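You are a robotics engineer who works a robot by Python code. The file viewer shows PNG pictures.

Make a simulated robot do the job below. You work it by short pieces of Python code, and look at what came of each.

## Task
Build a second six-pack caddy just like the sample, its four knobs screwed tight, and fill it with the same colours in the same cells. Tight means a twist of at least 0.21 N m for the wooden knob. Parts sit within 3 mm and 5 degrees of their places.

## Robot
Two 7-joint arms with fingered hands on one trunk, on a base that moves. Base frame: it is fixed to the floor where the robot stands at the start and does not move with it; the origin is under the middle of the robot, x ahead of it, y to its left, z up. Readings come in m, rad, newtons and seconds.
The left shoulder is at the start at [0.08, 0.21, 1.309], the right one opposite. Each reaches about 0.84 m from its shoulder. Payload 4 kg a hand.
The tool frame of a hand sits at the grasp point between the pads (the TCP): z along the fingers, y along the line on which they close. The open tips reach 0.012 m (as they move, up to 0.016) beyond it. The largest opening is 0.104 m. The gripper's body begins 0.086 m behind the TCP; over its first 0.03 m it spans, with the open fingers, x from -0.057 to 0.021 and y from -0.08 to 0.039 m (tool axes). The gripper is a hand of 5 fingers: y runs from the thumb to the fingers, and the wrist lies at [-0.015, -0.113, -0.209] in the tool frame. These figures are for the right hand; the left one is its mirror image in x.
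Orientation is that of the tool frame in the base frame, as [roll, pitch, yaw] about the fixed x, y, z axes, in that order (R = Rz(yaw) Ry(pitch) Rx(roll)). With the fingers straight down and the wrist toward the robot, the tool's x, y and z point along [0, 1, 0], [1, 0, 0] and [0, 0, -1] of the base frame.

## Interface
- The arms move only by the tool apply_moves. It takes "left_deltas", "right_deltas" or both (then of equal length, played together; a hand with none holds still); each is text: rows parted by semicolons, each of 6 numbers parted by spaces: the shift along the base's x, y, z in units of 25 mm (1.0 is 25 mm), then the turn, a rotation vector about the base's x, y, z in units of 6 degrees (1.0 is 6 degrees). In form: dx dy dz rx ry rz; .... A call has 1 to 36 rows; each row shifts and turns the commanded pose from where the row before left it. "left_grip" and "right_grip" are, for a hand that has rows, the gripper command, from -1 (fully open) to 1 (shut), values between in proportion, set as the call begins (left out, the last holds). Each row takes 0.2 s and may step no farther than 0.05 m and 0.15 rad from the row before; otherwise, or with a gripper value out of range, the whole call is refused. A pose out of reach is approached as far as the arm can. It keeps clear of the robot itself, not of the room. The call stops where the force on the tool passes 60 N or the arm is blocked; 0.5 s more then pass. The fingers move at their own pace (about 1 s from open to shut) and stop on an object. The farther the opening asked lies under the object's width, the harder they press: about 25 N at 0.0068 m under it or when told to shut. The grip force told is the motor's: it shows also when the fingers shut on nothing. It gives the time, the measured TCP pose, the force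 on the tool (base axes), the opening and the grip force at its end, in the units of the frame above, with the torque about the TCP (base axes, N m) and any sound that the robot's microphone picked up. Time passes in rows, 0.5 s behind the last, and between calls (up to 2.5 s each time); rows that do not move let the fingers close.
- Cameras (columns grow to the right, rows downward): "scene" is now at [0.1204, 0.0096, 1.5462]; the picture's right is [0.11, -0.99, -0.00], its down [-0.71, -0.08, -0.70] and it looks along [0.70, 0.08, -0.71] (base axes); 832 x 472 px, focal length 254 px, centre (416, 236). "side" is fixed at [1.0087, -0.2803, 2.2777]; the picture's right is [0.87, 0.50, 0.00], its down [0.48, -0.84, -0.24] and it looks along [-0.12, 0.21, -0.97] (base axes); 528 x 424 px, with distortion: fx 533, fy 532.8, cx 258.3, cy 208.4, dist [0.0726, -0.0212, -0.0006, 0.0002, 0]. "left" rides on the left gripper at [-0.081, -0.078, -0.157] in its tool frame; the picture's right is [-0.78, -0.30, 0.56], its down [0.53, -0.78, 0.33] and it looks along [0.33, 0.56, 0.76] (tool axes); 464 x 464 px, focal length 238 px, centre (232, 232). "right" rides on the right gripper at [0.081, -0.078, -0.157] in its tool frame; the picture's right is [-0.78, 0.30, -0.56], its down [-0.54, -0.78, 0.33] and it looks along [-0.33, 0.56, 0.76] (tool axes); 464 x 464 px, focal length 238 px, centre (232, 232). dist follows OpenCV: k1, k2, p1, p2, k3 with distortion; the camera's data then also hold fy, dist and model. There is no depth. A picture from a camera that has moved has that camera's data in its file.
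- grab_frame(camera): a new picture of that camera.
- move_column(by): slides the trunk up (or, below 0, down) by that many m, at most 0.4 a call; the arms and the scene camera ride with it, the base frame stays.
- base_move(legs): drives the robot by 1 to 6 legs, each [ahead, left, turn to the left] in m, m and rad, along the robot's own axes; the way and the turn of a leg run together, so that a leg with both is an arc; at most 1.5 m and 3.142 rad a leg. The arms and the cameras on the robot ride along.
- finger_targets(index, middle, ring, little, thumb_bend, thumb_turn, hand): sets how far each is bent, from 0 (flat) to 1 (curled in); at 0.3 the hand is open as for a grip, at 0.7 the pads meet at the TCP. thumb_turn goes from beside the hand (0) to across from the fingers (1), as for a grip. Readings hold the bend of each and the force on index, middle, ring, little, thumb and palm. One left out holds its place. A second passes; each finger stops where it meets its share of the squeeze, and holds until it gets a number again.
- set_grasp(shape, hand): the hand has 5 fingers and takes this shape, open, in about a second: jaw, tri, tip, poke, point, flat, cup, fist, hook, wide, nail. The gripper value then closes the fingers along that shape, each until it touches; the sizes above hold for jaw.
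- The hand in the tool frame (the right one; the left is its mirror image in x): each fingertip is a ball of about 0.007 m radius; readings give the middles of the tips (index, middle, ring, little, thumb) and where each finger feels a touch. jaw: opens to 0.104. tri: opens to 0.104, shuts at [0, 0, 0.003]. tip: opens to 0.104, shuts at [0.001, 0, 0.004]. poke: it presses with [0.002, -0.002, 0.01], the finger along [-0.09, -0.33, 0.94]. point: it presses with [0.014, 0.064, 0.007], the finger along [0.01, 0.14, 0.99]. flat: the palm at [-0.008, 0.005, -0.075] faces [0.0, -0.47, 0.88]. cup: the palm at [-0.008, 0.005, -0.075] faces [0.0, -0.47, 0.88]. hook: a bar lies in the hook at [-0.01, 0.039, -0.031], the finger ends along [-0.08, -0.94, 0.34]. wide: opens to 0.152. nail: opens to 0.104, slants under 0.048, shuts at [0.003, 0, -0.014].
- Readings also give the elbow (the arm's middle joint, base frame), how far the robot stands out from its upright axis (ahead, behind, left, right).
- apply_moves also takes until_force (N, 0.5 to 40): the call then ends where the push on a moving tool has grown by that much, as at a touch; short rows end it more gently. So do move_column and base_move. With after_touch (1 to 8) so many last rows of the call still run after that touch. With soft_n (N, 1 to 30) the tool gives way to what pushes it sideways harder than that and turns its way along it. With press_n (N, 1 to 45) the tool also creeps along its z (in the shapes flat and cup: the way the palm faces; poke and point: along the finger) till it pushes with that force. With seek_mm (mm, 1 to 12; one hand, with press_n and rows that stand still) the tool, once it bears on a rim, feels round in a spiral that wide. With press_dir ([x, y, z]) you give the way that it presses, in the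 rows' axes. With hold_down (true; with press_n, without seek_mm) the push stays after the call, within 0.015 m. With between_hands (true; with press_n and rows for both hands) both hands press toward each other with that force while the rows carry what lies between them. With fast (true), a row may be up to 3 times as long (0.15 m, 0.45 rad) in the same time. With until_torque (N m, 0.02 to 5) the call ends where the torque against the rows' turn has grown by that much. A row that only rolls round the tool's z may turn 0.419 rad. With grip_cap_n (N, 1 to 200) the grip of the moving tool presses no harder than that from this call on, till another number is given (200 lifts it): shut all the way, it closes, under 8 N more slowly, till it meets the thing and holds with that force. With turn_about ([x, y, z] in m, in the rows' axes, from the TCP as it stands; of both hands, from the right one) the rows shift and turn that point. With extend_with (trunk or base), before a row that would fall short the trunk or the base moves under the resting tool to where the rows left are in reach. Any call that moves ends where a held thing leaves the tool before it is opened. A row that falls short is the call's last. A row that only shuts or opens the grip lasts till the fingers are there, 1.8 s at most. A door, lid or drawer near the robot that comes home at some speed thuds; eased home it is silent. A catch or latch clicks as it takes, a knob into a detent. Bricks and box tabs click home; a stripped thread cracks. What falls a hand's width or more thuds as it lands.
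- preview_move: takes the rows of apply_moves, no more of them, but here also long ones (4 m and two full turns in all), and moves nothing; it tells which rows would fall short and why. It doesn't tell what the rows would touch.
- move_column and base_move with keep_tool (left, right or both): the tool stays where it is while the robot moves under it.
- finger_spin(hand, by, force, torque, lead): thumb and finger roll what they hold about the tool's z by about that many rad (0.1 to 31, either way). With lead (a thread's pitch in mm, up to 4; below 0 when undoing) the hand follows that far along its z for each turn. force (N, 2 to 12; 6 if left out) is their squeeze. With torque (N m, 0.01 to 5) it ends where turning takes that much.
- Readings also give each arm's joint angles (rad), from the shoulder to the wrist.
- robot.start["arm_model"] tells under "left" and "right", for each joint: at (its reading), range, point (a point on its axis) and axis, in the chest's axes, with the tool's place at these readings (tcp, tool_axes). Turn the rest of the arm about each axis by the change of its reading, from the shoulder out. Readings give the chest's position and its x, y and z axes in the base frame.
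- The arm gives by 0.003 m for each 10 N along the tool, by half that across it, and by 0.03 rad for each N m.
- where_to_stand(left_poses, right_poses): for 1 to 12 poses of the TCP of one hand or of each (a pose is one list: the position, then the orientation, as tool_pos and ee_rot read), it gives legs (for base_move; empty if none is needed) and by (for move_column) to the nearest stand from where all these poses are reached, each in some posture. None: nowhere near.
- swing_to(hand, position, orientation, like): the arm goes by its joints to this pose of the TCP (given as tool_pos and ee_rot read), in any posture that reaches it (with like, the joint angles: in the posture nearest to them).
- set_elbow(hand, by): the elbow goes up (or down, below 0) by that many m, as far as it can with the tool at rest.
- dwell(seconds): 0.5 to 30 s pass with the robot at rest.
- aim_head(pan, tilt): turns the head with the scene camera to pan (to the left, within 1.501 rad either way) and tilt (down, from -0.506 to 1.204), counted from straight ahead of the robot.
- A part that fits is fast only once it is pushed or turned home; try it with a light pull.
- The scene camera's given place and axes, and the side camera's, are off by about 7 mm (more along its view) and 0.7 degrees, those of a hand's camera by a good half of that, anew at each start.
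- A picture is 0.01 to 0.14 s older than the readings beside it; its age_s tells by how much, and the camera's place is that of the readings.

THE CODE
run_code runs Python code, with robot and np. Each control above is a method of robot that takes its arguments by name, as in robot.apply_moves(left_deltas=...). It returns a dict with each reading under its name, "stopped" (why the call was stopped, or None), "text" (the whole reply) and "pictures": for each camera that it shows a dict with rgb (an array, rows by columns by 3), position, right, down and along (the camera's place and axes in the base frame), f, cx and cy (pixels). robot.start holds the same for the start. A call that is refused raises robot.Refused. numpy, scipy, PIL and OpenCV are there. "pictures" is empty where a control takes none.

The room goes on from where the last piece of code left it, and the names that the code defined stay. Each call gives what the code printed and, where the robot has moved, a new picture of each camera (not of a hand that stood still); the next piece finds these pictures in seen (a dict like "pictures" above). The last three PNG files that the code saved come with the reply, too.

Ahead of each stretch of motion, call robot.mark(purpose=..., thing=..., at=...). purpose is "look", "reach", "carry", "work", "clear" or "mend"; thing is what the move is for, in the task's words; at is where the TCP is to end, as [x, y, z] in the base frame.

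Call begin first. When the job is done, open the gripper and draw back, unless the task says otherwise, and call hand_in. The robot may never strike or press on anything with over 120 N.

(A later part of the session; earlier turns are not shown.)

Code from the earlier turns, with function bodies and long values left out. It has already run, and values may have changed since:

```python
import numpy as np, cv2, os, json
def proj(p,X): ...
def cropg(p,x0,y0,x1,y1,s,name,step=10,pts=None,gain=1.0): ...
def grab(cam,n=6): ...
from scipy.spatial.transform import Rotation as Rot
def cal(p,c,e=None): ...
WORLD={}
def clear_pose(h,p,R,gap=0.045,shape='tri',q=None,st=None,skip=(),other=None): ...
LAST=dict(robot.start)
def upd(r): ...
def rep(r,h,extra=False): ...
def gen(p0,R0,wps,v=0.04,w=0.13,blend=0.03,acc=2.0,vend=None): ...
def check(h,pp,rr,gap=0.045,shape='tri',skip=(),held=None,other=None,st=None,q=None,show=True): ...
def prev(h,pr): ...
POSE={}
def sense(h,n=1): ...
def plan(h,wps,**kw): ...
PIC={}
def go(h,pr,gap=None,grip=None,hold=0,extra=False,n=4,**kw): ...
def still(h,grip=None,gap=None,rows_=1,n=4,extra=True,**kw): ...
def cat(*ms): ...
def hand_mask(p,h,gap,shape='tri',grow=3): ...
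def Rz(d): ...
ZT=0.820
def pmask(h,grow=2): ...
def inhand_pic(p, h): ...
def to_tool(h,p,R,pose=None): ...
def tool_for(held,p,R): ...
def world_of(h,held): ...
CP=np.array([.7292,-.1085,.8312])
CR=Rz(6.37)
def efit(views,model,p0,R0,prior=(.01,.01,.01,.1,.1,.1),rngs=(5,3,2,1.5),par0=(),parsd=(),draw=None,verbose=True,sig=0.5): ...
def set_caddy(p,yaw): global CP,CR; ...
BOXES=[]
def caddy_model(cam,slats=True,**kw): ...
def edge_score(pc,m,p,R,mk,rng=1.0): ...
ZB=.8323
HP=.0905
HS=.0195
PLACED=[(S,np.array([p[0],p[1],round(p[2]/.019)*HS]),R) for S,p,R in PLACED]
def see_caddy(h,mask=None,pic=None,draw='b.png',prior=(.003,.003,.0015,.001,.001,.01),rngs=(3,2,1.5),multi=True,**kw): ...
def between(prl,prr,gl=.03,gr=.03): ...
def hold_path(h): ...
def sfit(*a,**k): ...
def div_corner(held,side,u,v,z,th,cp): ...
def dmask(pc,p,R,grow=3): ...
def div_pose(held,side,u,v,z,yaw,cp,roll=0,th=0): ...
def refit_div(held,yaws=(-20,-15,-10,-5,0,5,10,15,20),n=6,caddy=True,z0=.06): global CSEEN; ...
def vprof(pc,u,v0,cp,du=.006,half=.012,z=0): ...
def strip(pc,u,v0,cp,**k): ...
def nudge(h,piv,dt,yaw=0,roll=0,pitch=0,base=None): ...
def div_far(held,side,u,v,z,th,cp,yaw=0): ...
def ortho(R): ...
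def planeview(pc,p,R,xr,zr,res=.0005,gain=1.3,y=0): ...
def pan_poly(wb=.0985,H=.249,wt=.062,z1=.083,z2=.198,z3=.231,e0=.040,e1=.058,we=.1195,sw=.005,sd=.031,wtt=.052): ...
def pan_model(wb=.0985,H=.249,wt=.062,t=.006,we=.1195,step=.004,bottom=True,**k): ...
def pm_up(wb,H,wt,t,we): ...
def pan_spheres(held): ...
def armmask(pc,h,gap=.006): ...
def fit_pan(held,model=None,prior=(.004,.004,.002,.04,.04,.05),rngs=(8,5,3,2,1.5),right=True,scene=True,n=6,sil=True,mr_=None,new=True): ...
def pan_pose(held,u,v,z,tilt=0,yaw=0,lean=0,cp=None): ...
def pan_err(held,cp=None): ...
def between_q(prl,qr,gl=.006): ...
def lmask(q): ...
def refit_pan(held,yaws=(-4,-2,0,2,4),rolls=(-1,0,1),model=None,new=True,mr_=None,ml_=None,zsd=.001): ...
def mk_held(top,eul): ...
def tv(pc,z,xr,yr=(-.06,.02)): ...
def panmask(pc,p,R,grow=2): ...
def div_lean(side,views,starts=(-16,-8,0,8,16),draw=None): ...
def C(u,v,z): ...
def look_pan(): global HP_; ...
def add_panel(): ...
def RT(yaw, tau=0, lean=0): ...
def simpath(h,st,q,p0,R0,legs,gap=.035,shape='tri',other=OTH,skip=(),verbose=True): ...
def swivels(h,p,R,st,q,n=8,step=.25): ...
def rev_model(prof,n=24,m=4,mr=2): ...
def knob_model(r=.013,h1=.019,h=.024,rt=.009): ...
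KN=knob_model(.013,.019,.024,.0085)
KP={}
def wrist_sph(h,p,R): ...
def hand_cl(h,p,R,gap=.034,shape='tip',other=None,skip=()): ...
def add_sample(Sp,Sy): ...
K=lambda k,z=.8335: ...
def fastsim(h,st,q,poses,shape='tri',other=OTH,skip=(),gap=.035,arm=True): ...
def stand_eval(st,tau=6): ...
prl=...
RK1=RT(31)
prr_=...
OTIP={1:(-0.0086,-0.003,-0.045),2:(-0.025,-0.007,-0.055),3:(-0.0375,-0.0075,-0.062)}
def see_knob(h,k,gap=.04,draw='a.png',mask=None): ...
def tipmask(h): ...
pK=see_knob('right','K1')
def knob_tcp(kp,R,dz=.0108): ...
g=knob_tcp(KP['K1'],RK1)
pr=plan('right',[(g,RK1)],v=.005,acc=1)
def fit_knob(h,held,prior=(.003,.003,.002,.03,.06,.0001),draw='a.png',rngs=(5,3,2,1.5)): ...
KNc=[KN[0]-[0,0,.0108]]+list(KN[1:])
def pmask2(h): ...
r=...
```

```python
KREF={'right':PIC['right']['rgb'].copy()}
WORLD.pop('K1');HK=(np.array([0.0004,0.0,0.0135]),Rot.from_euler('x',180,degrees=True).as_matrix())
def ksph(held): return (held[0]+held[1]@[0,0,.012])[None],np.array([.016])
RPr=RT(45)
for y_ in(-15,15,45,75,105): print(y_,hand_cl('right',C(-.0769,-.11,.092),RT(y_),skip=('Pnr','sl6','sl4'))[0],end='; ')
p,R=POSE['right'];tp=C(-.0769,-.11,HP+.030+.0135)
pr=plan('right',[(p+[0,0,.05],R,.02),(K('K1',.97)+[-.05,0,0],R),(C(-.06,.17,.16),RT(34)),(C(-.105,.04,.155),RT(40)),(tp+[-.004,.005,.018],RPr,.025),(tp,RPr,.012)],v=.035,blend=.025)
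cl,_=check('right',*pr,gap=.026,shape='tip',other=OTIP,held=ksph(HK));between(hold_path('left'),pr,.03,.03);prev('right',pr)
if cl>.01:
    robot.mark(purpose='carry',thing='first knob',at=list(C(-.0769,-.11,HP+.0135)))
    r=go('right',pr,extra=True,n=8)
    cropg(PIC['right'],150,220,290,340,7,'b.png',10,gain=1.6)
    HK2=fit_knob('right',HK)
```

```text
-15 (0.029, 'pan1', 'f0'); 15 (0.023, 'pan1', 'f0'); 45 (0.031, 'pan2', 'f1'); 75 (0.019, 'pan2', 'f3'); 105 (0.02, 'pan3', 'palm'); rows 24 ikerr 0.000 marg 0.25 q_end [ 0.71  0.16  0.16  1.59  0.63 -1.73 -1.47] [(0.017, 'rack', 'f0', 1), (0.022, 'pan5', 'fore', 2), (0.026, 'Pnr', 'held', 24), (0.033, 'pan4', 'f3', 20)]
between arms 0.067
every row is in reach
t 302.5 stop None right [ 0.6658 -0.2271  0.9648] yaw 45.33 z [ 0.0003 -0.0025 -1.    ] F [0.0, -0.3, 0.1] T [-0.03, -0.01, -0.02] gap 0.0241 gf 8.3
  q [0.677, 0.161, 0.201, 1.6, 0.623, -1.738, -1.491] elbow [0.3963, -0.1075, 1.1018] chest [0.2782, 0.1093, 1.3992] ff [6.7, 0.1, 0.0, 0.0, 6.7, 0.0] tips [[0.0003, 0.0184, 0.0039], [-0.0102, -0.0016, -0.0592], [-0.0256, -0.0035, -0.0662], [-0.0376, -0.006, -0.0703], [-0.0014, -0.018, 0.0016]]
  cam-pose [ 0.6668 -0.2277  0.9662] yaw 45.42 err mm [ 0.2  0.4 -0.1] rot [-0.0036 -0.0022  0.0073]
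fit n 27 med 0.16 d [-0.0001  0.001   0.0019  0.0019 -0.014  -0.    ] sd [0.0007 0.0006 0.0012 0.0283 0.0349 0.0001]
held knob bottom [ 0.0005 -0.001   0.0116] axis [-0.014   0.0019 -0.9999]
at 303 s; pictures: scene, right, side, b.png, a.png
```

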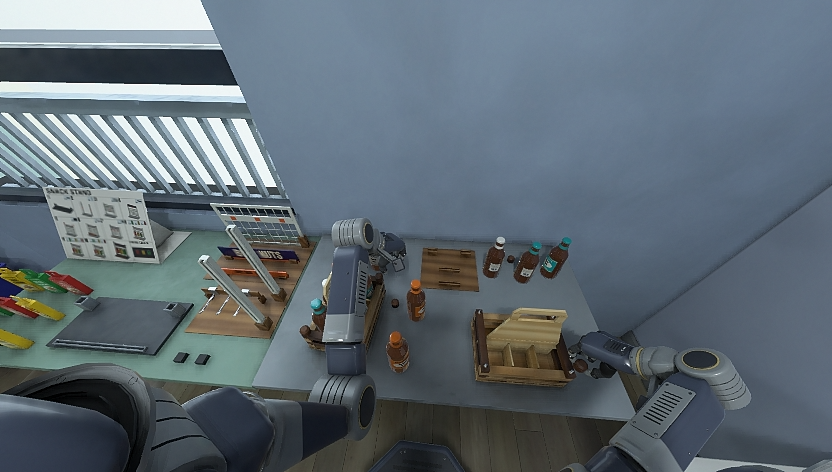

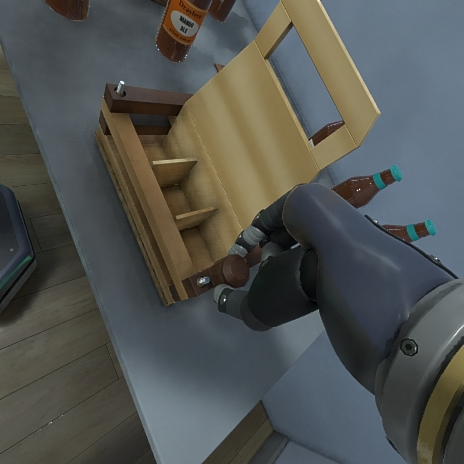

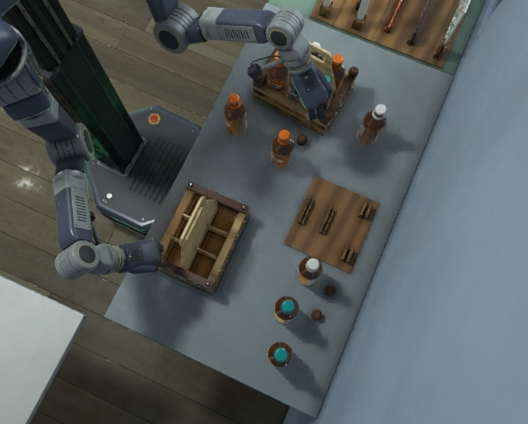

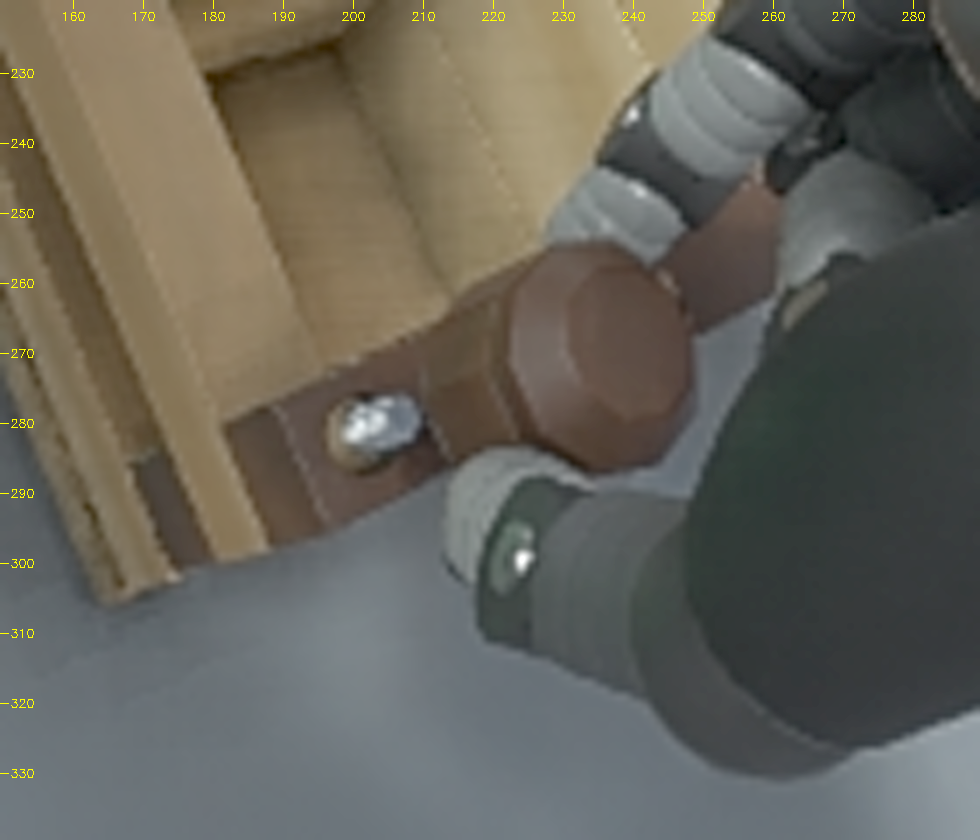

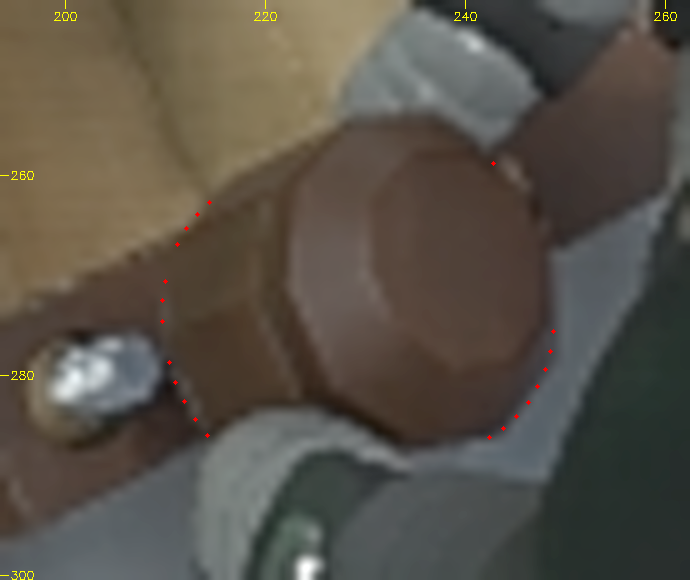

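```python
from scipy.spatial import ConvexHull
def hull_edges(prof,cam,c=(0,0,0),step=.0012,zmin=None):
    a=np.linspace(0,2*np.pi,72,endpoint=False);P_=np.vstack([np.stack([r_*np.cos(a),r_*np.sin(a),np.full(72,z)],1) for r_,z in prof])+np.array(c)
    w=P_.mean(0)-cam;w/=np.linalg.norm(w);e1=np.cross(w,[0.3,0.9,.1]);e1/=np.linalg.norm(e1);e2=np.cross(w,e1);D=P_-cam;uv=np.stack([D@e1,D@e2],1)/(D@w)[:,None]
    hv=ConvexHull(uv).vertices;Q=P_[np.append(hv,hv[0])];U=uv[np.append(hv,hv[0])]*np.linalg.norm(P_.mean(0)-cam);s=np.concatenate([[0],np.cumsum(np.linalg.norm(np.diff(U,axis=0),axis=1))]);si=np.arange(0,s[-1],step)
    pts=np.stack([np.interp(si,s,Q[:,j]) for j in range(3)],1);k=np.clip(np.searchsorted(s,si,'right')-1,0,len(hv)-1);T=Q[k+1]-Q[k];T/=np.linalg.norm(T,axis=1)[:,None];N=np.tile(-w,(len(pts),1))
    m=[pts,T,N,N.copy()]
    return m if zmin is None else [x[pts[:,2]>zmin] for x in m]
STUD=[(.003,.077),(.003,HP-.0007),(.0023,HP)];KPROF=[(.0131,0),(.0131,.019),(.0085,.024)]
POSTS={'nr':(-.0769,-.11),'nl':(-.0769,.11),'fr':(.0769,-.11),'fl':(.0769,.11)};ON={}
def occl(m,cam,bx):
    ok=np.ones(len(m[0]),bool)
    for p,R,hf in bx:
        o=R.T@(cam-p);Q=(m[0]-p)@R;d=Q-o+1e-12;t1=(-hf+.0003-o)/d;t2=(hf-.0003-o)/d;tn=np.minimum(t1,t2).max(1);tf=np.maximum(t1,t2).min(1);ok&=~((tn<tf)&(tn<.999))
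    return [x[ok] for x in m]
def frame_model(cam,wstud=1):
    bx=[(p+[0,0,-HS/2],R,np.array([S/2+.0105,.01,HS/2])) for S,p,R in PLACED]+BOXES
    ms=[caddy_model(cam,posts=(),grooves=False)]
    for k,(u,v) in POSTS.items():
        m=hull_edges(KPROF,cam,(u,v,.078),.0025,zmin=.081) if k in ON else hull_edges(STUD,cam,(u,v,0),.0008,zmin=.0805)
        ms+=[occl(m,cam,bx)]*wstud
    return cat(*ms)
def knobmask(h,held,grow=2):
    pc=inhand_pic(PIC[h],h);a=np.linspace(0,6.28,24);P_=np.vstack([np.stack([r_*np.cos(a),r_*np.sin(a),np.full(24,z)],1) for r_,z in KPROF])@held[1].T+held[0];m=np.zeros((464,464),np.uint8)
    cv2.fillConvexPoly(m,cv2.convexHull(proj(pc,P_).round().astype(np.int32)),1);return cv2.dilate(m,np.ones((2*grow+1,)*2,np.uint8))>0
def see_frame(h,mask=None,draw='b.png',cp=None,rngs=(3,2,1.5),prior=(.003,.003,.0015,.001,.001,.01),starts=((0,0,0),)):
    cp=cp or (CP,CR);pc=cal(PIC[h],h);m=frame_model(cp[1].T@(pc['position']-cp[0]));mk=mask
    if h in('left','right'): mk=pmask(h)|tipmask(h) if mask is None else mask|pmask(h)|tipmask(h)
    res=[]
    for o in starts:
        p,R,_=efit([(pc,mk)],m,cp[0]+cp[1]@np.array(o),cp[1],prior=prior,rngs=rngs,verbose=False);res.append((edge_score(pc,m,p,R,mk),p,R))
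    res.sort(key=lambda x:-x[0]);s,p,R=res[0]
    p,R,_=efit([(pc,mk)],m,p,R,prior=prior,rngs=(1.5,),draw=[draw] if draw else None,verbose=False);print('frame',p,Rot.from_matrix(R).as_euler('xyz',True),'scores',[round(x[0]) for x in res]);return p,R
def see_stud(h,k,cp,mask=None,draw='c.png'):
    pc=cal(PIC[h],h);c=cp[0]+cp[1]@[*POSTS[k],0];m=hull_edges(STUD,cp[1].T@(pc['position']-c),step=.0005,zmin=.080)
    p,R,_=efit([(pc,mask)],m,c,cp[1],prior=(.002,.002,.00001,.00001,.00001,.00001),rngs=(2,1.5),draw=[draw] if draw else None,verbose=False);d=cp[1].T@(p-c);print('stud',k,p[:2],'off the frame fit mm',np.round(d*1e3,2));return d
mk=knobmask('right',HK2)
CF=see_frame('right',mk,starts=((0,0,0),(.0015,0,0),(-.0015,0,0),(0,.0015,0),(0,-.0015,0)))
dS=see_stud('right','nr',CF,mk);see_stud('right','nl',CF,None,draw='a.png')
```

```text
frame [ 0.7327 -0.1092  0.8325] [ 0.0184 -0.0794  6.1211] scores [142, 140, 140, 140, 140]
stud nr [ 0.6679 -0.2265] off the frame fit mm [-0.05  0.21  0.  ]
stud nl [ 0.6447 -0.0078] off the frame fit mm [ 0.2   0.14 -0.  ]
at 303 s; pictures: b.png, c.png, a.png
```

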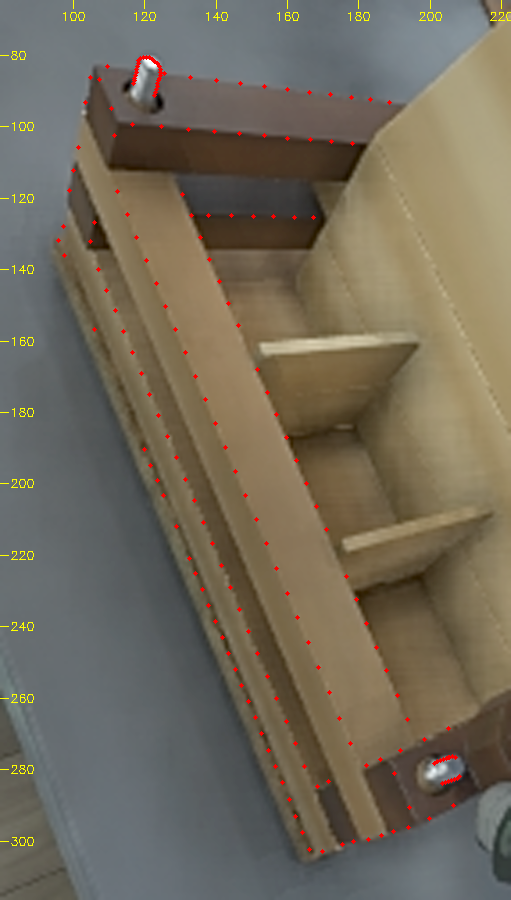

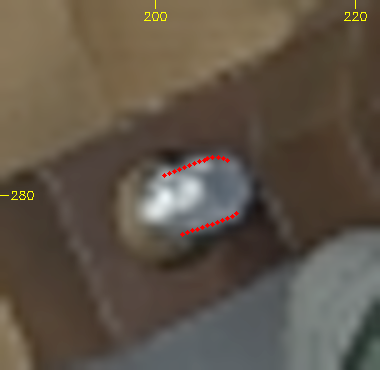

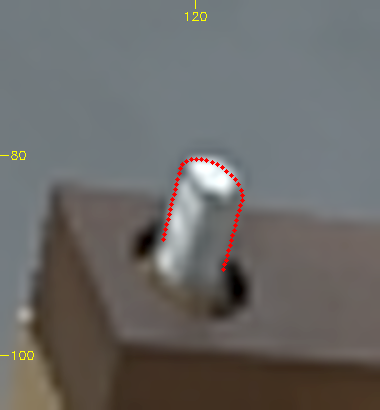

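```python
import inspect,time
from PIL import Image
PIC['right']=sense('right',4)
Image.fromarray(np.asarray(PIC['right']['rgb']).astype(np.uint8)).resize((928,928),Image.LANCZOS).save('a.png')
s=grab('scene',2);Image.fromarray(np.asarray(s['rgb']).astype(np.uint8)).resize((1664,944),Image.LANCZOS).save('b.png')
print(HK,HK2,CF,POSTS,ON,HP,ZB)
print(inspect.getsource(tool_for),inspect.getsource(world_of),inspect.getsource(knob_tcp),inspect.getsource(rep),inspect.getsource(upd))
print(KPROF,STUD)
```

```text
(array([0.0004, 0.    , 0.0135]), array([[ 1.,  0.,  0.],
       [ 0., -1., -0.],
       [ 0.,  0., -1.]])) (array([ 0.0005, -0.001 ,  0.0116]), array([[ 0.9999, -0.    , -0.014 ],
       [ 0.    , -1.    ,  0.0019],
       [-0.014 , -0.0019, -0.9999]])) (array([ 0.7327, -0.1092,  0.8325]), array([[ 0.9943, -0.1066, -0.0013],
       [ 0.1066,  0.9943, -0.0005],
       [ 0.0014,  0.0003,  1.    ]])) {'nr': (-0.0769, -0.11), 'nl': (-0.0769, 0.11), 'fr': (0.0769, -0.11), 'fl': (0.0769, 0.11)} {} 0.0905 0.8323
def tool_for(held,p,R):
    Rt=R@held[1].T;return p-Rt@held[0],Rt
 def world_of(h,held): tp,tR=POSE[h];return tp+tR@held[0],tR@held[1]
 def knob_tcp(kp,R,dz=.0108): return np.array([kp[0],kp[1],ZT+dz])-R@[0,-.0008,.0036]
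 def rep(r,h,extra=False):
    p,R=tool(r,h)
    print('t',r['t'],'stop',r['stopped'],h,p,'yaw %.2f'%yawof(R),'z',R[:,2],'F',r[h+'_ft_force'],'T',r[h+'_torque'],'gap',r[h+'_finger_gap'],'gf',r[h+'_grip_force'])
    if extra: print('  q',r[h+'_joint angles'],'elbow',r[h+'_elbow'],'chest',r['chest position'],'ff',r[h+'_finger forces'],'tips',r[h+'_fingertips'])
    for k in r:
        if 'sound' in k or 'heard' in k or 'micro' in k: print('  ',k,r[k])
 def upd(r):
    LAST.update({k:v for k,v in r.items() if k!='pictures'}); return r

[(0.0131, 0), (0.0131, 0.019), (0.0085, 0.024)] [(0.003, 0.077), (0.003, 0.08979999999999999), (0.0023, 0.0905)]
at 303 s; pictures: a.png, b.png
```

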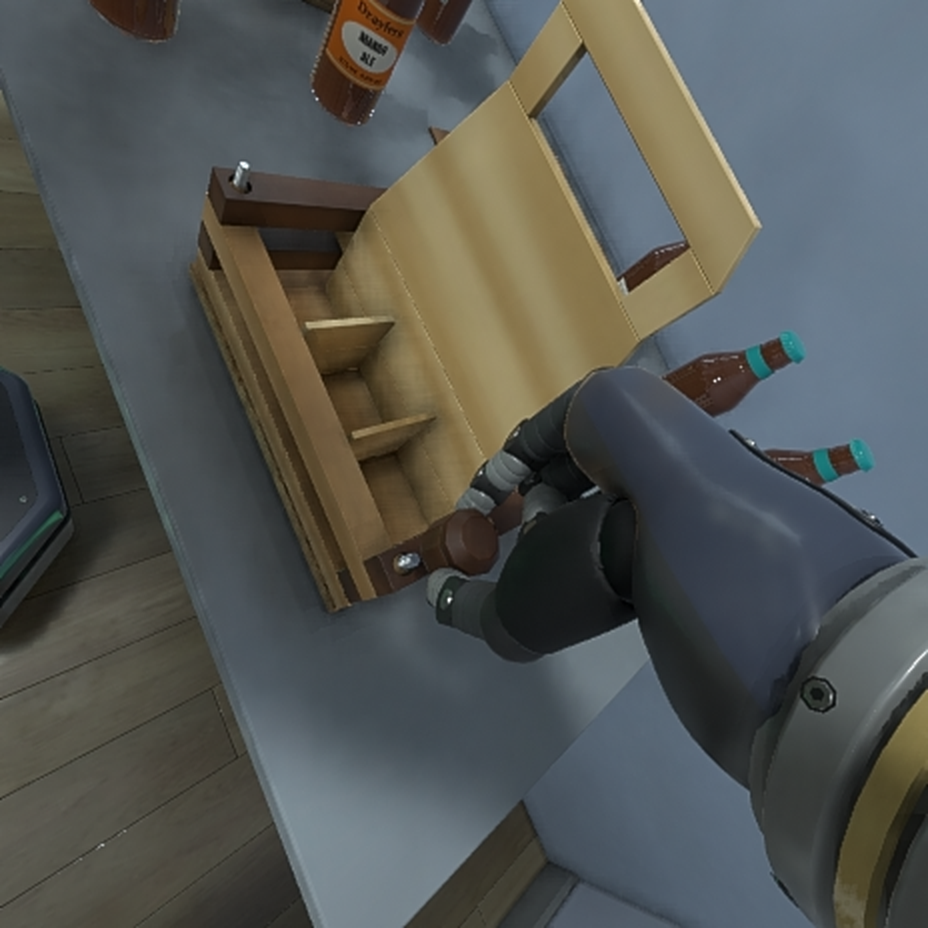

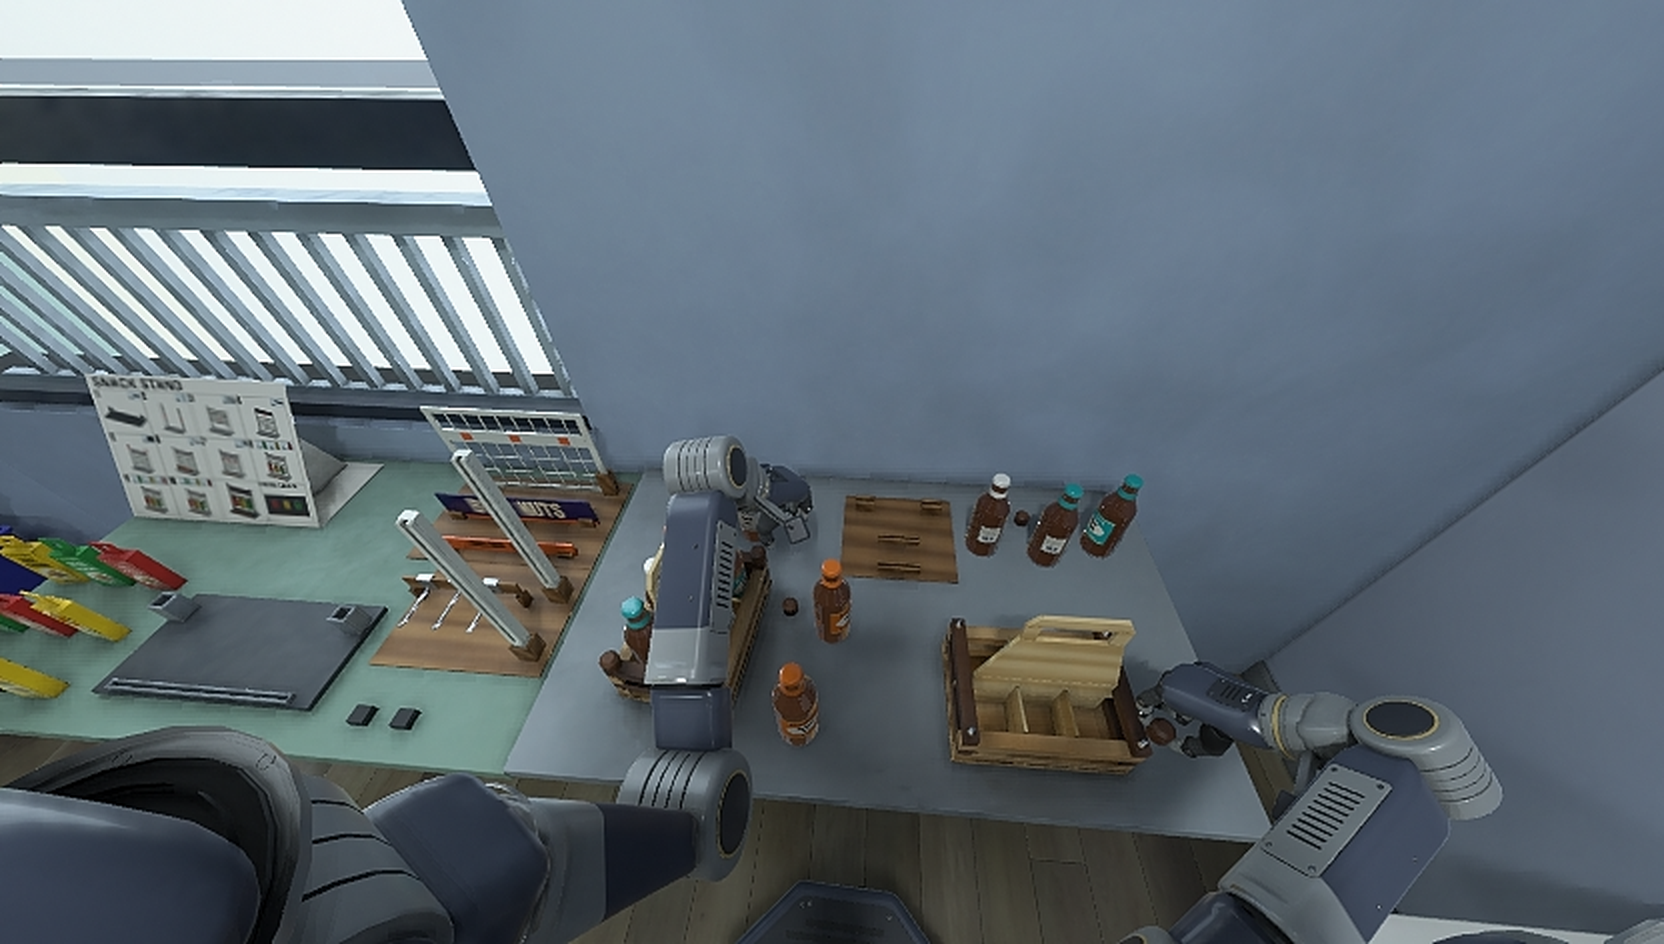

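```python
set_caddy(CF[0],6.12);add_panel()
HKR=(np.array([-.0001,-.0002,.0128]),HK[1])
stud=np.array([0.6679,-0.2265,ZB+HP])
tp=stud+[0,0,.003]-RPr@HKR[0];print(tp,POSE['right'][0])
robot.mark(purpose='carry',thing='wooden knob',at=[float(x) for x in tp-[0,0,.004]])
r=go('right',plan('right',[(tp,RPr)],v=.012),until_force=5)
CF=see_frame('right',mask=knobmask('right',HKR))
kb,kR=world_of('right',HKR);s=CF[0]+CF[1]@[*POSTS['nr'],HP];print('knob bottom - stud top mm',np.round((kb-s)*1e3,2))
Image.fromarray(np.asarray(PIC['right']['rgb']).astype(np.uint8)[220:340,170:290]).resize((960,960),Image.LANCZOS).save('a.png')
```

```text
[ 0.668  -0.2263  0.9386] [ 0.6668 -0.2277  0.9662]
t 304.1 stop None right [ 0.668  -0.2259  0.9382] yaw 44.93 z [ 0.0003 -0.004  -1.    ] F [-0.4, -0.6, -0.2] T [0.0, 0.01, -0.02] gap 0.0223 gf 8.6
  cam-pose [ 0.6665 -0.2259  0.9396] yaw 44.78 err mm [-1.4  0.4  1. ] rot [-0.0017 -0.0006 -0.0038]
frame [ 0.7319 -0.1097  0.8337] [ 0.0711 -0.121   6.0098] scores [119]
knob bottom - stud top mm [-0.29  1.16  2.83]
at 304 s; pictures: scene, right, side, b.png, a.png
```

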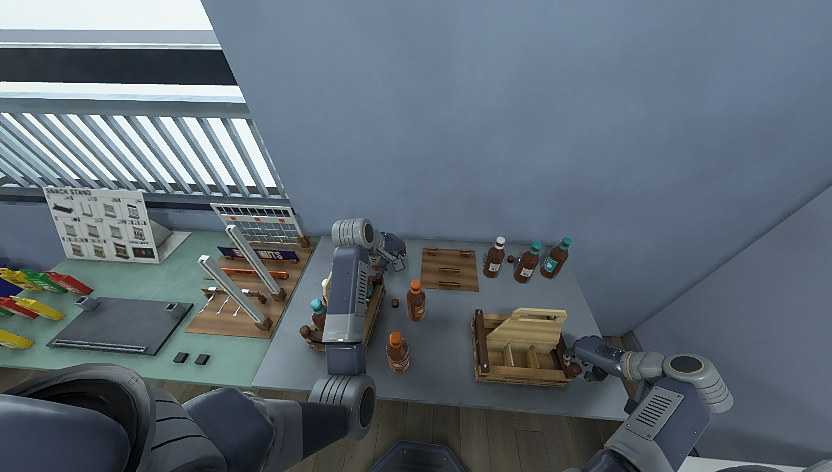

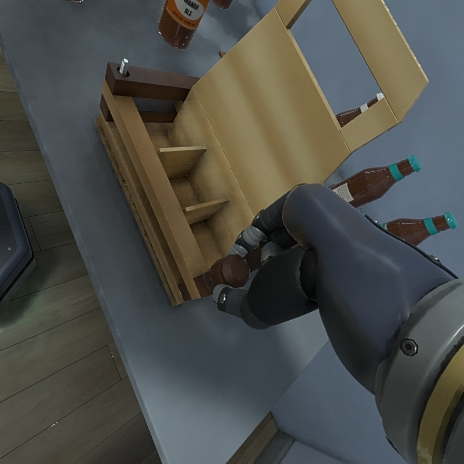

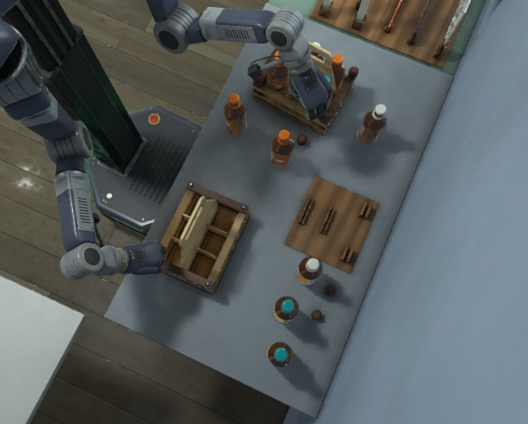

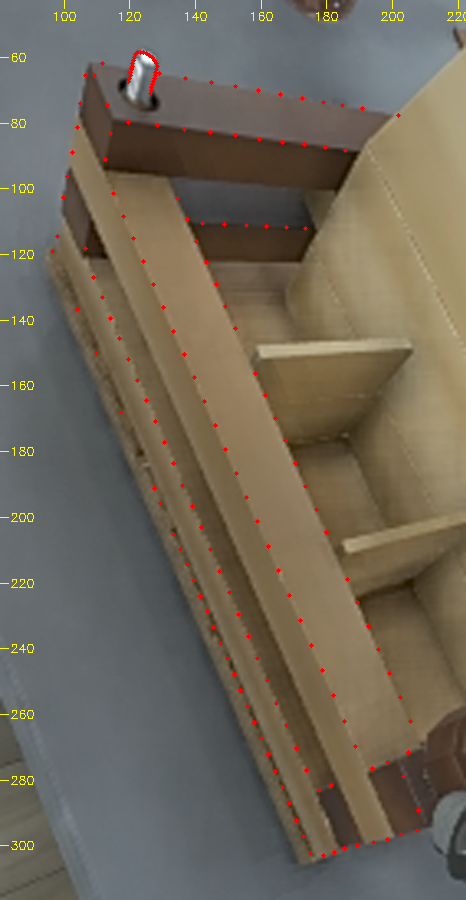

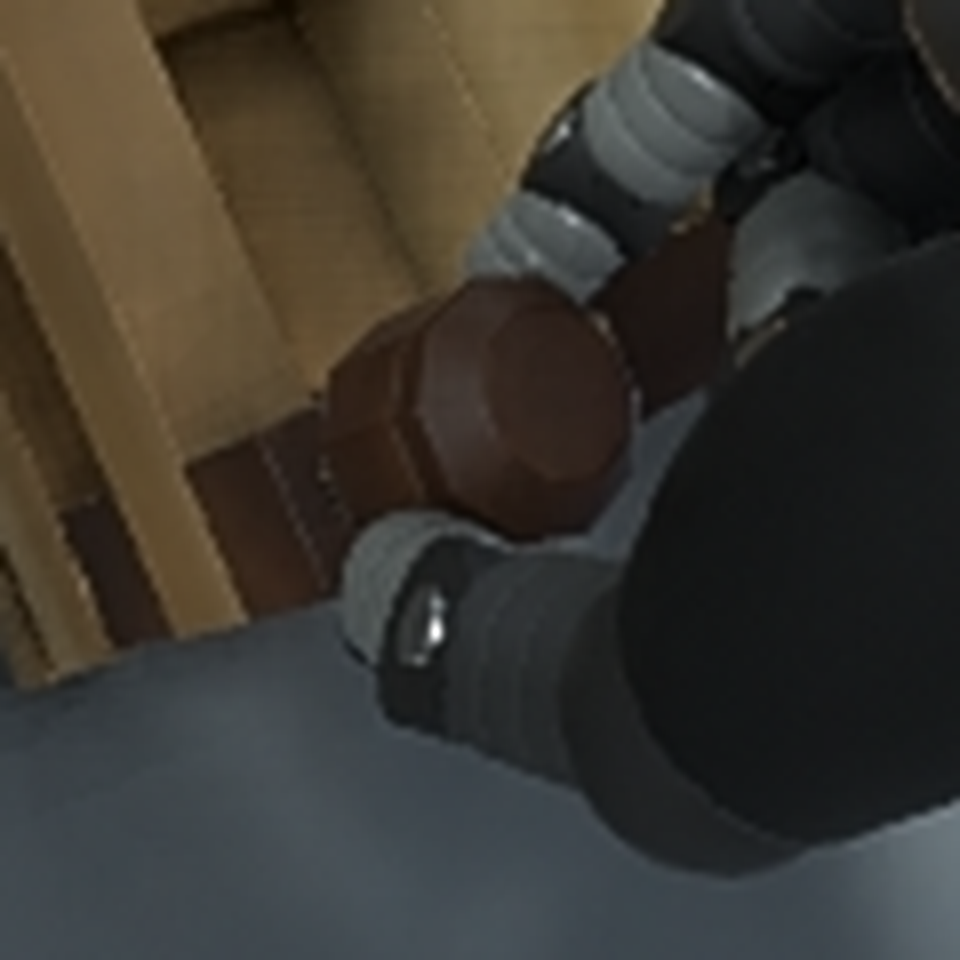

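```python
p,R=POSE['right']
pr=gen(p,R,[(p+[.0003,-.0010,-.0015],R),(p+[.0003,-.0010,-.011],R)],v=.0012,blend=.001,acc=1)
print(len(pr[0]))
r=go('right',pr,until_force=2.5,extra=True)
CF=see_frame('right',mask=knobmask('right',HKR))
kb,kR=world_of('right',HKR);s=CF[0]+CF[1]@[*POSTS['nr'],HP];print('knob bottom - stud top mm',np.round((kb-s)*1e3,2))
Image.fromarray(np.asarray(PIC['right']['rgb']).astype(np.uint8)[220:340,170:290]).resize((960,960),Image.LANCZOS).save('a.png')
print(r['text'][:1500])
```

```text
12
t 306.7 stop None right [ 0.666  -0.2279  0.9281] yaw 44.93 z [ 0.0003 -0.004  -1.    ] F [-1.3, 0.9, 0.6] T [0.05, 0.02, -0.01] gap 0.0224 gf 7.8
  q [0.674, 0.136, 0.201, 1.496, 0.62, -1.627, -1.552] elbow [0.3898, -0.1013, 1.1019] chest [0.2781, 0.1092, 1.3992] ff [6.9, 0.0, 0.0, 0.1, 7.3, 0.1] tips [[0.0003, 0.0184, 0.0039], [-0.0102, -0.0016, -0.0592], [-0.0256, -0.0035, -0.0662], [-0.0376, -0.006, -0.0703], [0.0004, -0.0176, 0.0031]]
  cam-pose [ 0.668  -0.2286  0.9295] yaw 44.86 err mm [ 1.2 -1.7  1. ] rot [-0.0004 -0.0005  0.0014]
frame [ 0.7323 -0.1105  0.8345] [ 0.063  -0.0965  6.1468] scores [124]
knob bottom - stud top mm [ 0.47 -0.61 -8.03]
t: 306.7
left_tool_pos: [0.8224, 0.285, 1.0514]
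left_ee_rot: [-3.088, -0.124, 1.094]
left_ft_force: [1.2, -0.4, 0.3]
left_torque: [0.0, -0.01, 0.0]
left_finger_gap: 0.0314
left_grip_force: 0.0
left_shape: tri
left_bend: [0.58, 0.59, 0.95, 0.96, 0.58, 1.0]
left_finger forces: [0.0, 0.1, 0.0, 0.1, 0.0, 0.0]
left_fingertips: [[-0.0098, 0.0218, 0.0043], [0.0082, 0.0227, 0.0046], [0.0252, -0.0073, -0.0545], [0.0362, -0.0077, -0.0613], [0.0001, -0.0221, 0.003]]
left_joint angles: [-0.436, 0.513, 0.494, 1.531, 0.005, -1.431, -0.653]
left_elbow: [0.4611, 0.2702, 1.1316]
right_tool_pos: [0.666, -0.2279, 0.9281]
right_ee_rot: [-3.139, 0.003, 2.355]
right_ft_force: [-1.3, 0.9, 0.6]
right_torque: [0.05, 0.02, -0.01]
right_finger_gap: 0.0224
right_grip_force: 7.8
right_shape: tip
right_bend: [0.61, 1.0, 1.0, 1.0, 0.62, 1.0]
right_finger forces: [6.9, 0.0, 0.0, 0.1, 7.3, 0.1]
right_fingertips: [[0.0003, 0.0184, 0.0039], [-0.0102, -0.0016, -0.0592], [-0.0256, -0.0035, -0.0662], [-0.0376, -0.006, -0.0703], [0.0004, -0.0176, 0.0031]]
right_touch: [[0.001, 0.0124, 0.0046], -, -, -, [-0.0009, -0.013, 0.0032]]
right_joint angles: [0.674, 0.136, 0.201, 1.496, 0.62, -1.627, -1.552]
right_elbow: [0.3898, -0.1013, 1.1019]
right joints allow a turn about the tool's z of: [3.142, -2.443]
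trunk travel left (down, up): [-0.774, 0.066]
robot x, y, heading: [0.2733, 0.1112, 0.069]
stands out: [0.616, 0.27, 0.295, 0.509]
chest position: [0.2781, 0.1092, 1.3992]
chest axes: [[0.9977, 0.0675, -0.002], [-0.06
at 307 s; pictures: scene, right, side, b.png, a.png
```

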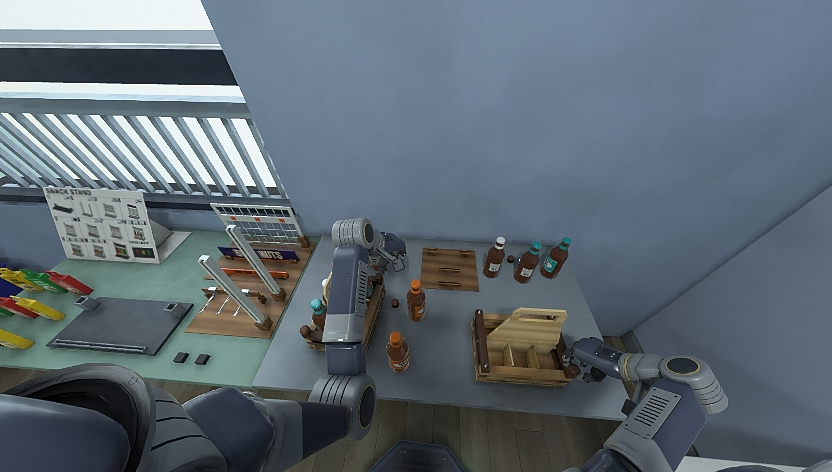

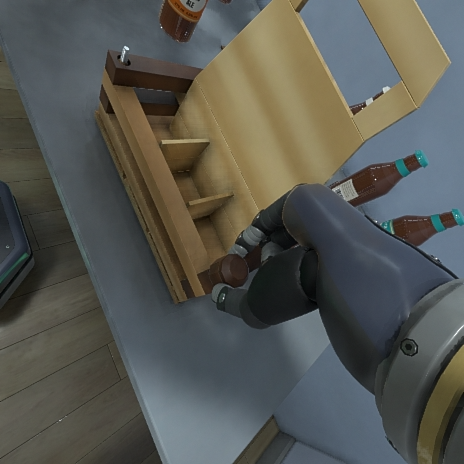

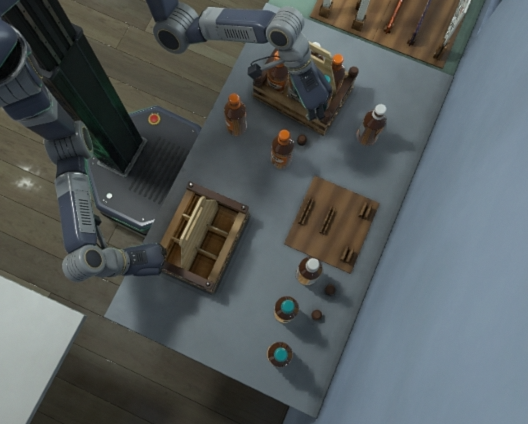

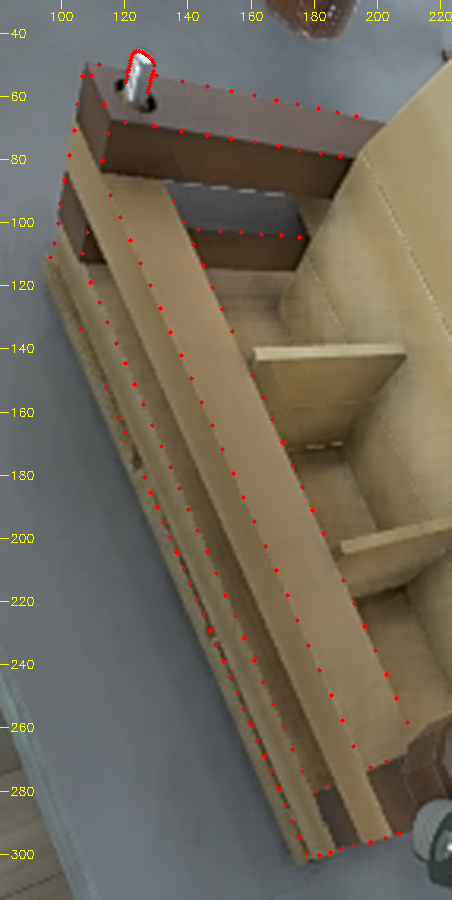

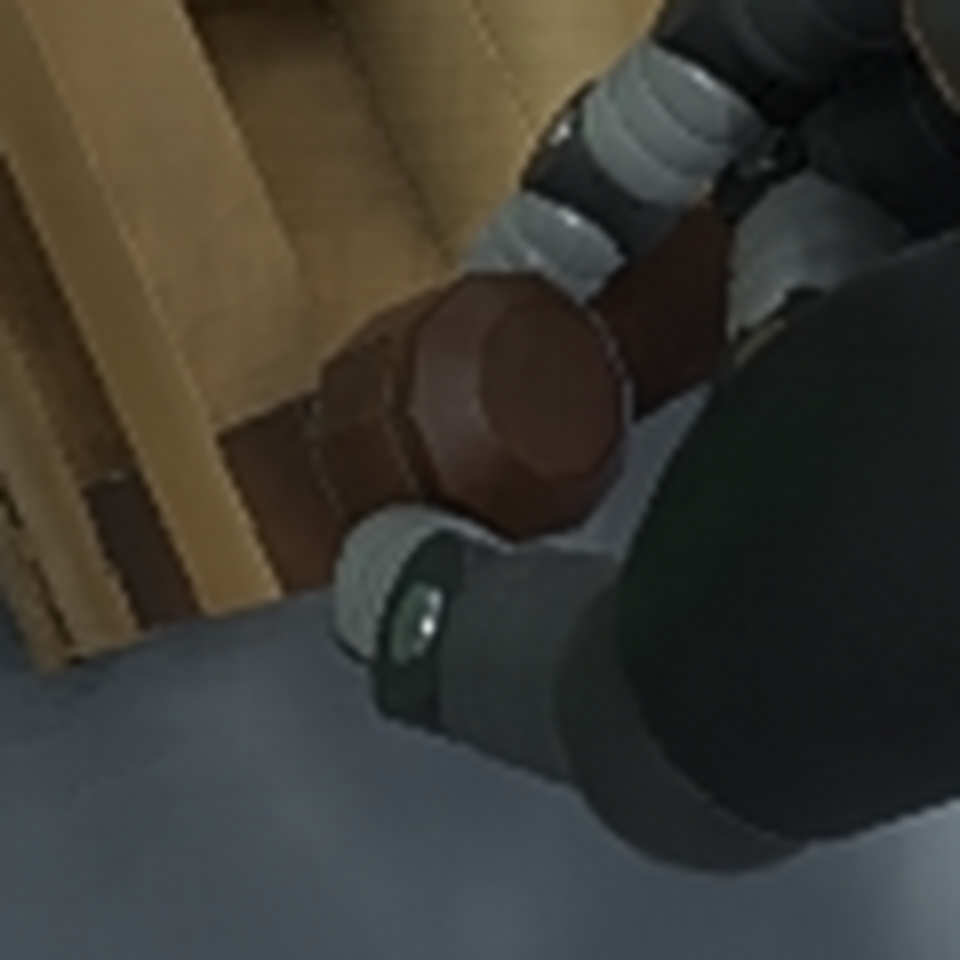

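```python
p,R=POSE['right']
pr=gen(p,R,[(p+[0,0,-.0055],R)],v=.0010,blend=.001,acc=1)
robot.mark(purpose='work',thing='wooden knob',at=[float(x) for x in p-[0,0,.004]])
r=go('right',pr,until_force=2.5,extra=True)
CF=see_frame('right',mask=knobmask('right',HKR))
kb,kR=world_of('right',HKR);s=CF[0]+CF[1]@[*POSTS['nr'],HP];print('knob bottom - stud top mm',np.round((kb-s)*1e3,2))
Image.fromarray(np.asarray(PIC['right']['rgb']).astype(np.uint8)[220:340,170:290]).resize((960,960),Image.LANCZOS).save('a.png')
```

```text
t 307.8 stop stopped in row 3 (right hand): the force on the tool changed by as much as was asked; the commanded pose now lies on the row's line, as far along as the tool got right [ 0.6658 -0.2276  0.9281] yaw 44.93 z [ 0.0003 -0.004  -1.    ] F [-0.2, -0.2, 0.5] T [0.01, 0.01, 0.01] gap 0.0224 gf 7.5
  q [0.672, 0.136, 0.201, 1.497, 0.62, -1.627, -1.552] elbow [0.3898, -0.1013, 1.1019] chest [0.2783, 0.1091, 1.3992] ff [7.1, 0.0, 0.0, 0.0, 7.3, 0.0] tips [[0.0003, 0.0184, 0.0039], [-0.0079, -0.0024, -0.0596], [-0.0256, -0.0035, -0.0662], [-0.0376, -0.006, -0.0703], [0.0004, -0.0176, 0.0031]]
  cam-pose [ 0.6679 -0.2284  0.9296] yaw 44.87 err mm [-0.1  0.3  5.6] rot [0.0003 0.0008 0.0001]
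frame [ 0.7324 -0.1105  0.8346] [ 0.0682 -0.1458  6.137 ] scores [118]
knob bottom - stud top mm [ 0.3  -0.33 -7.94]
at 308 s; pictures: scene, side, b.png, a.png
```

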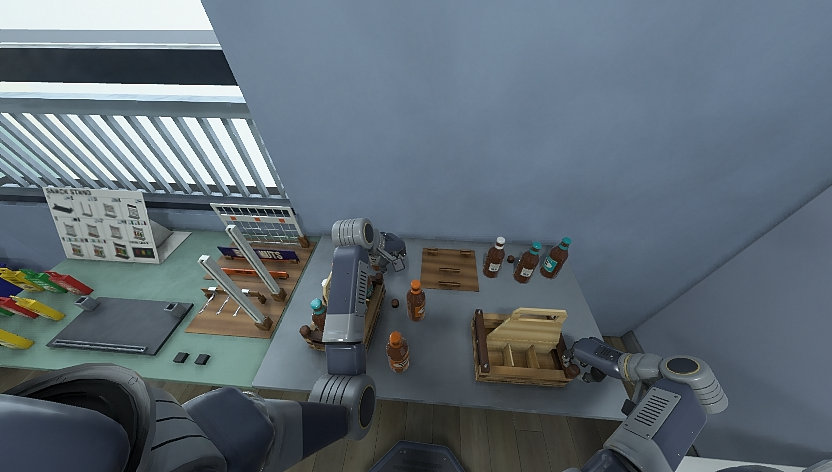

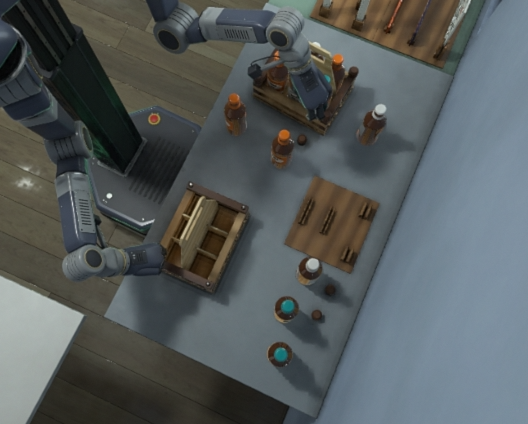

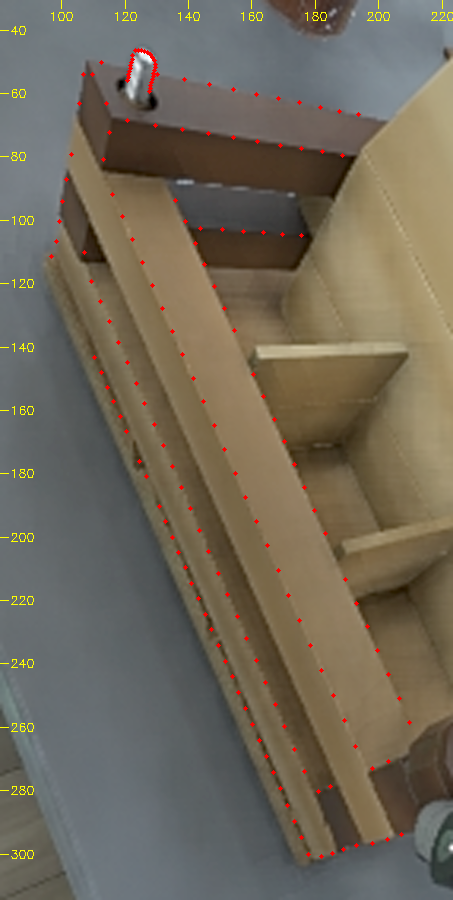

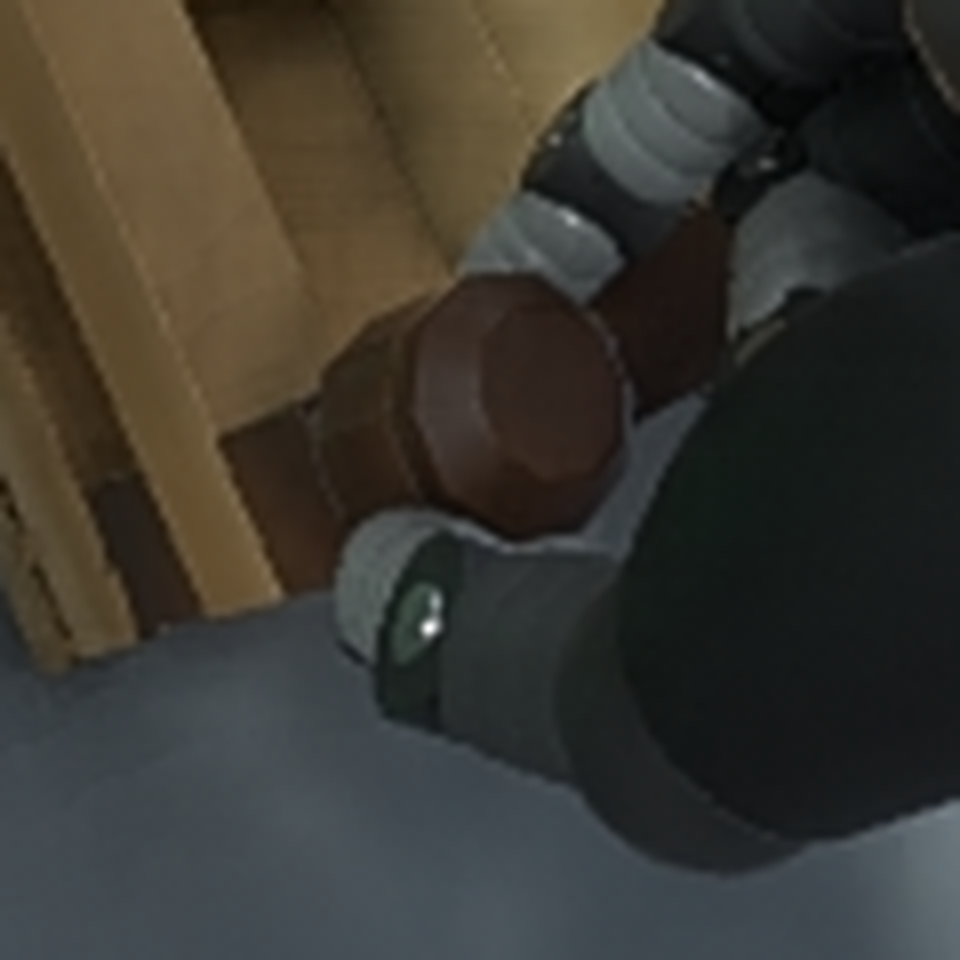

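```python
robot.mark(purpose='work',thing='wooden knob',at=[float(x) for x in POSE['right'][0]-[0,0,.0045]])
r=upd(robot.finger_spin(hand='right',by=31,torque=0.08,lead=1.0))
print(r['stopped']);print(r['text'][-900:]);print([k for k in r if not k.startswith(('left','right'))])
POSE.clear();PIC['right']=sense('right',4);rep(r,'right',True);print(POSE['right'][0])
CF=see_frame('right',mask=knobmask('right',HKR,6))
Image.fromarray(np.asarray(PIC['right']['rgb']).astype(np.uint8)[220:340,170:290]).resize((960,960),Image.LANCZOS).save('a.png')
```

```text
the grip shut on nothing
8, 2.034]
right_ft_force: [0.3, 0.8, -0.2]
right_mean force: [-0.6, 0.59, 0.37]
right_torque: [-0.04, 0.02, 0.0]
right_finger_gap: 0.0
right_grip_force: 4.0
right_shape: tip
right_bend: [0.7, 0.98, 1.0, 1.0, 0.7, 1.0]
right_finger forces: [0.1, 0.0, 0.0, 0.0, 0.0, 0.1]
right_fingertips: [[0.0018, 0.0055, 0.004], [-0.0084, -0.0032, -0.0547], [-0.0248, -0.0061, -0.0631], [-0.0355, -0.0068, -0.0672], [0.0003, -0.0058, 0.0025]]
right_joint angles: [0.637, 0.016, 0.211, 1.606, 0.613, -1.422, -1.272]
right_elbow: [0.3611, -0.0834, 1.1004]
trunk travel left (down, up): [-0.775, 0.065]
robot x, y, heading: [0.2733, 0.1112, 0.069]
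stands out: [0.616, 0.27, 0.295, 0.478]
chest position: [0.2781, 0.1094, 1.3992]
chest axes: [[0.9977, 0.0675, -0.0019], [-0.0675, 0.9977, 0.0004], [0.002, -0.0003, 1.0]]
head pan, tilt: [0.112, 0.791]
fingers rolled: 18.972
strokes: 28
stopped: the grip shut on nothing
['stopped', 'text', 't', 'trunk travel left (down, up)', 'robot x, y, heading', 'stands out', 'chest position', 'chest axes', 'head pan, tilt', 'fingers rolled', 'strokes', 'pictures']
t 374.6 stop the grip shut on nothing right [ 0.6662 -0.2277  0.925 ] yaw 26.54 z [-0.005   0.0064 -1.    ] F [0.3, 0.8, -0.2] T [-0.04, 0.02, 0.0] gap 0.0 gf 4.0
  q [0.637, 0.016, 0.211, 1.606, 0.613, -1.422, -1.272] elbow [0.3611, -0.0834, 1.1004] chest [0.2781, 0.1094, 1.3992] ff [0.1, 0.0, 0.0, 0.0, 0.0, 0.1] tips [[0.0018, 0.0055, 0.004], [-0.0084, -0.0032, -0.0547], [-0.0248, -0.0061, -0.0631], [-0.0355, -0.0068, -0.0672], [0.0003, -0.0058, 0.0025]]
[ 0.6684 -0.226   0.925 ]
frame [ 0.7331 -0.1082  0.8335] [ 0.0103 -0.0242  6.0014] scores [35]
at 375 s; pictures: scene, right, side, b.png, a.png
```

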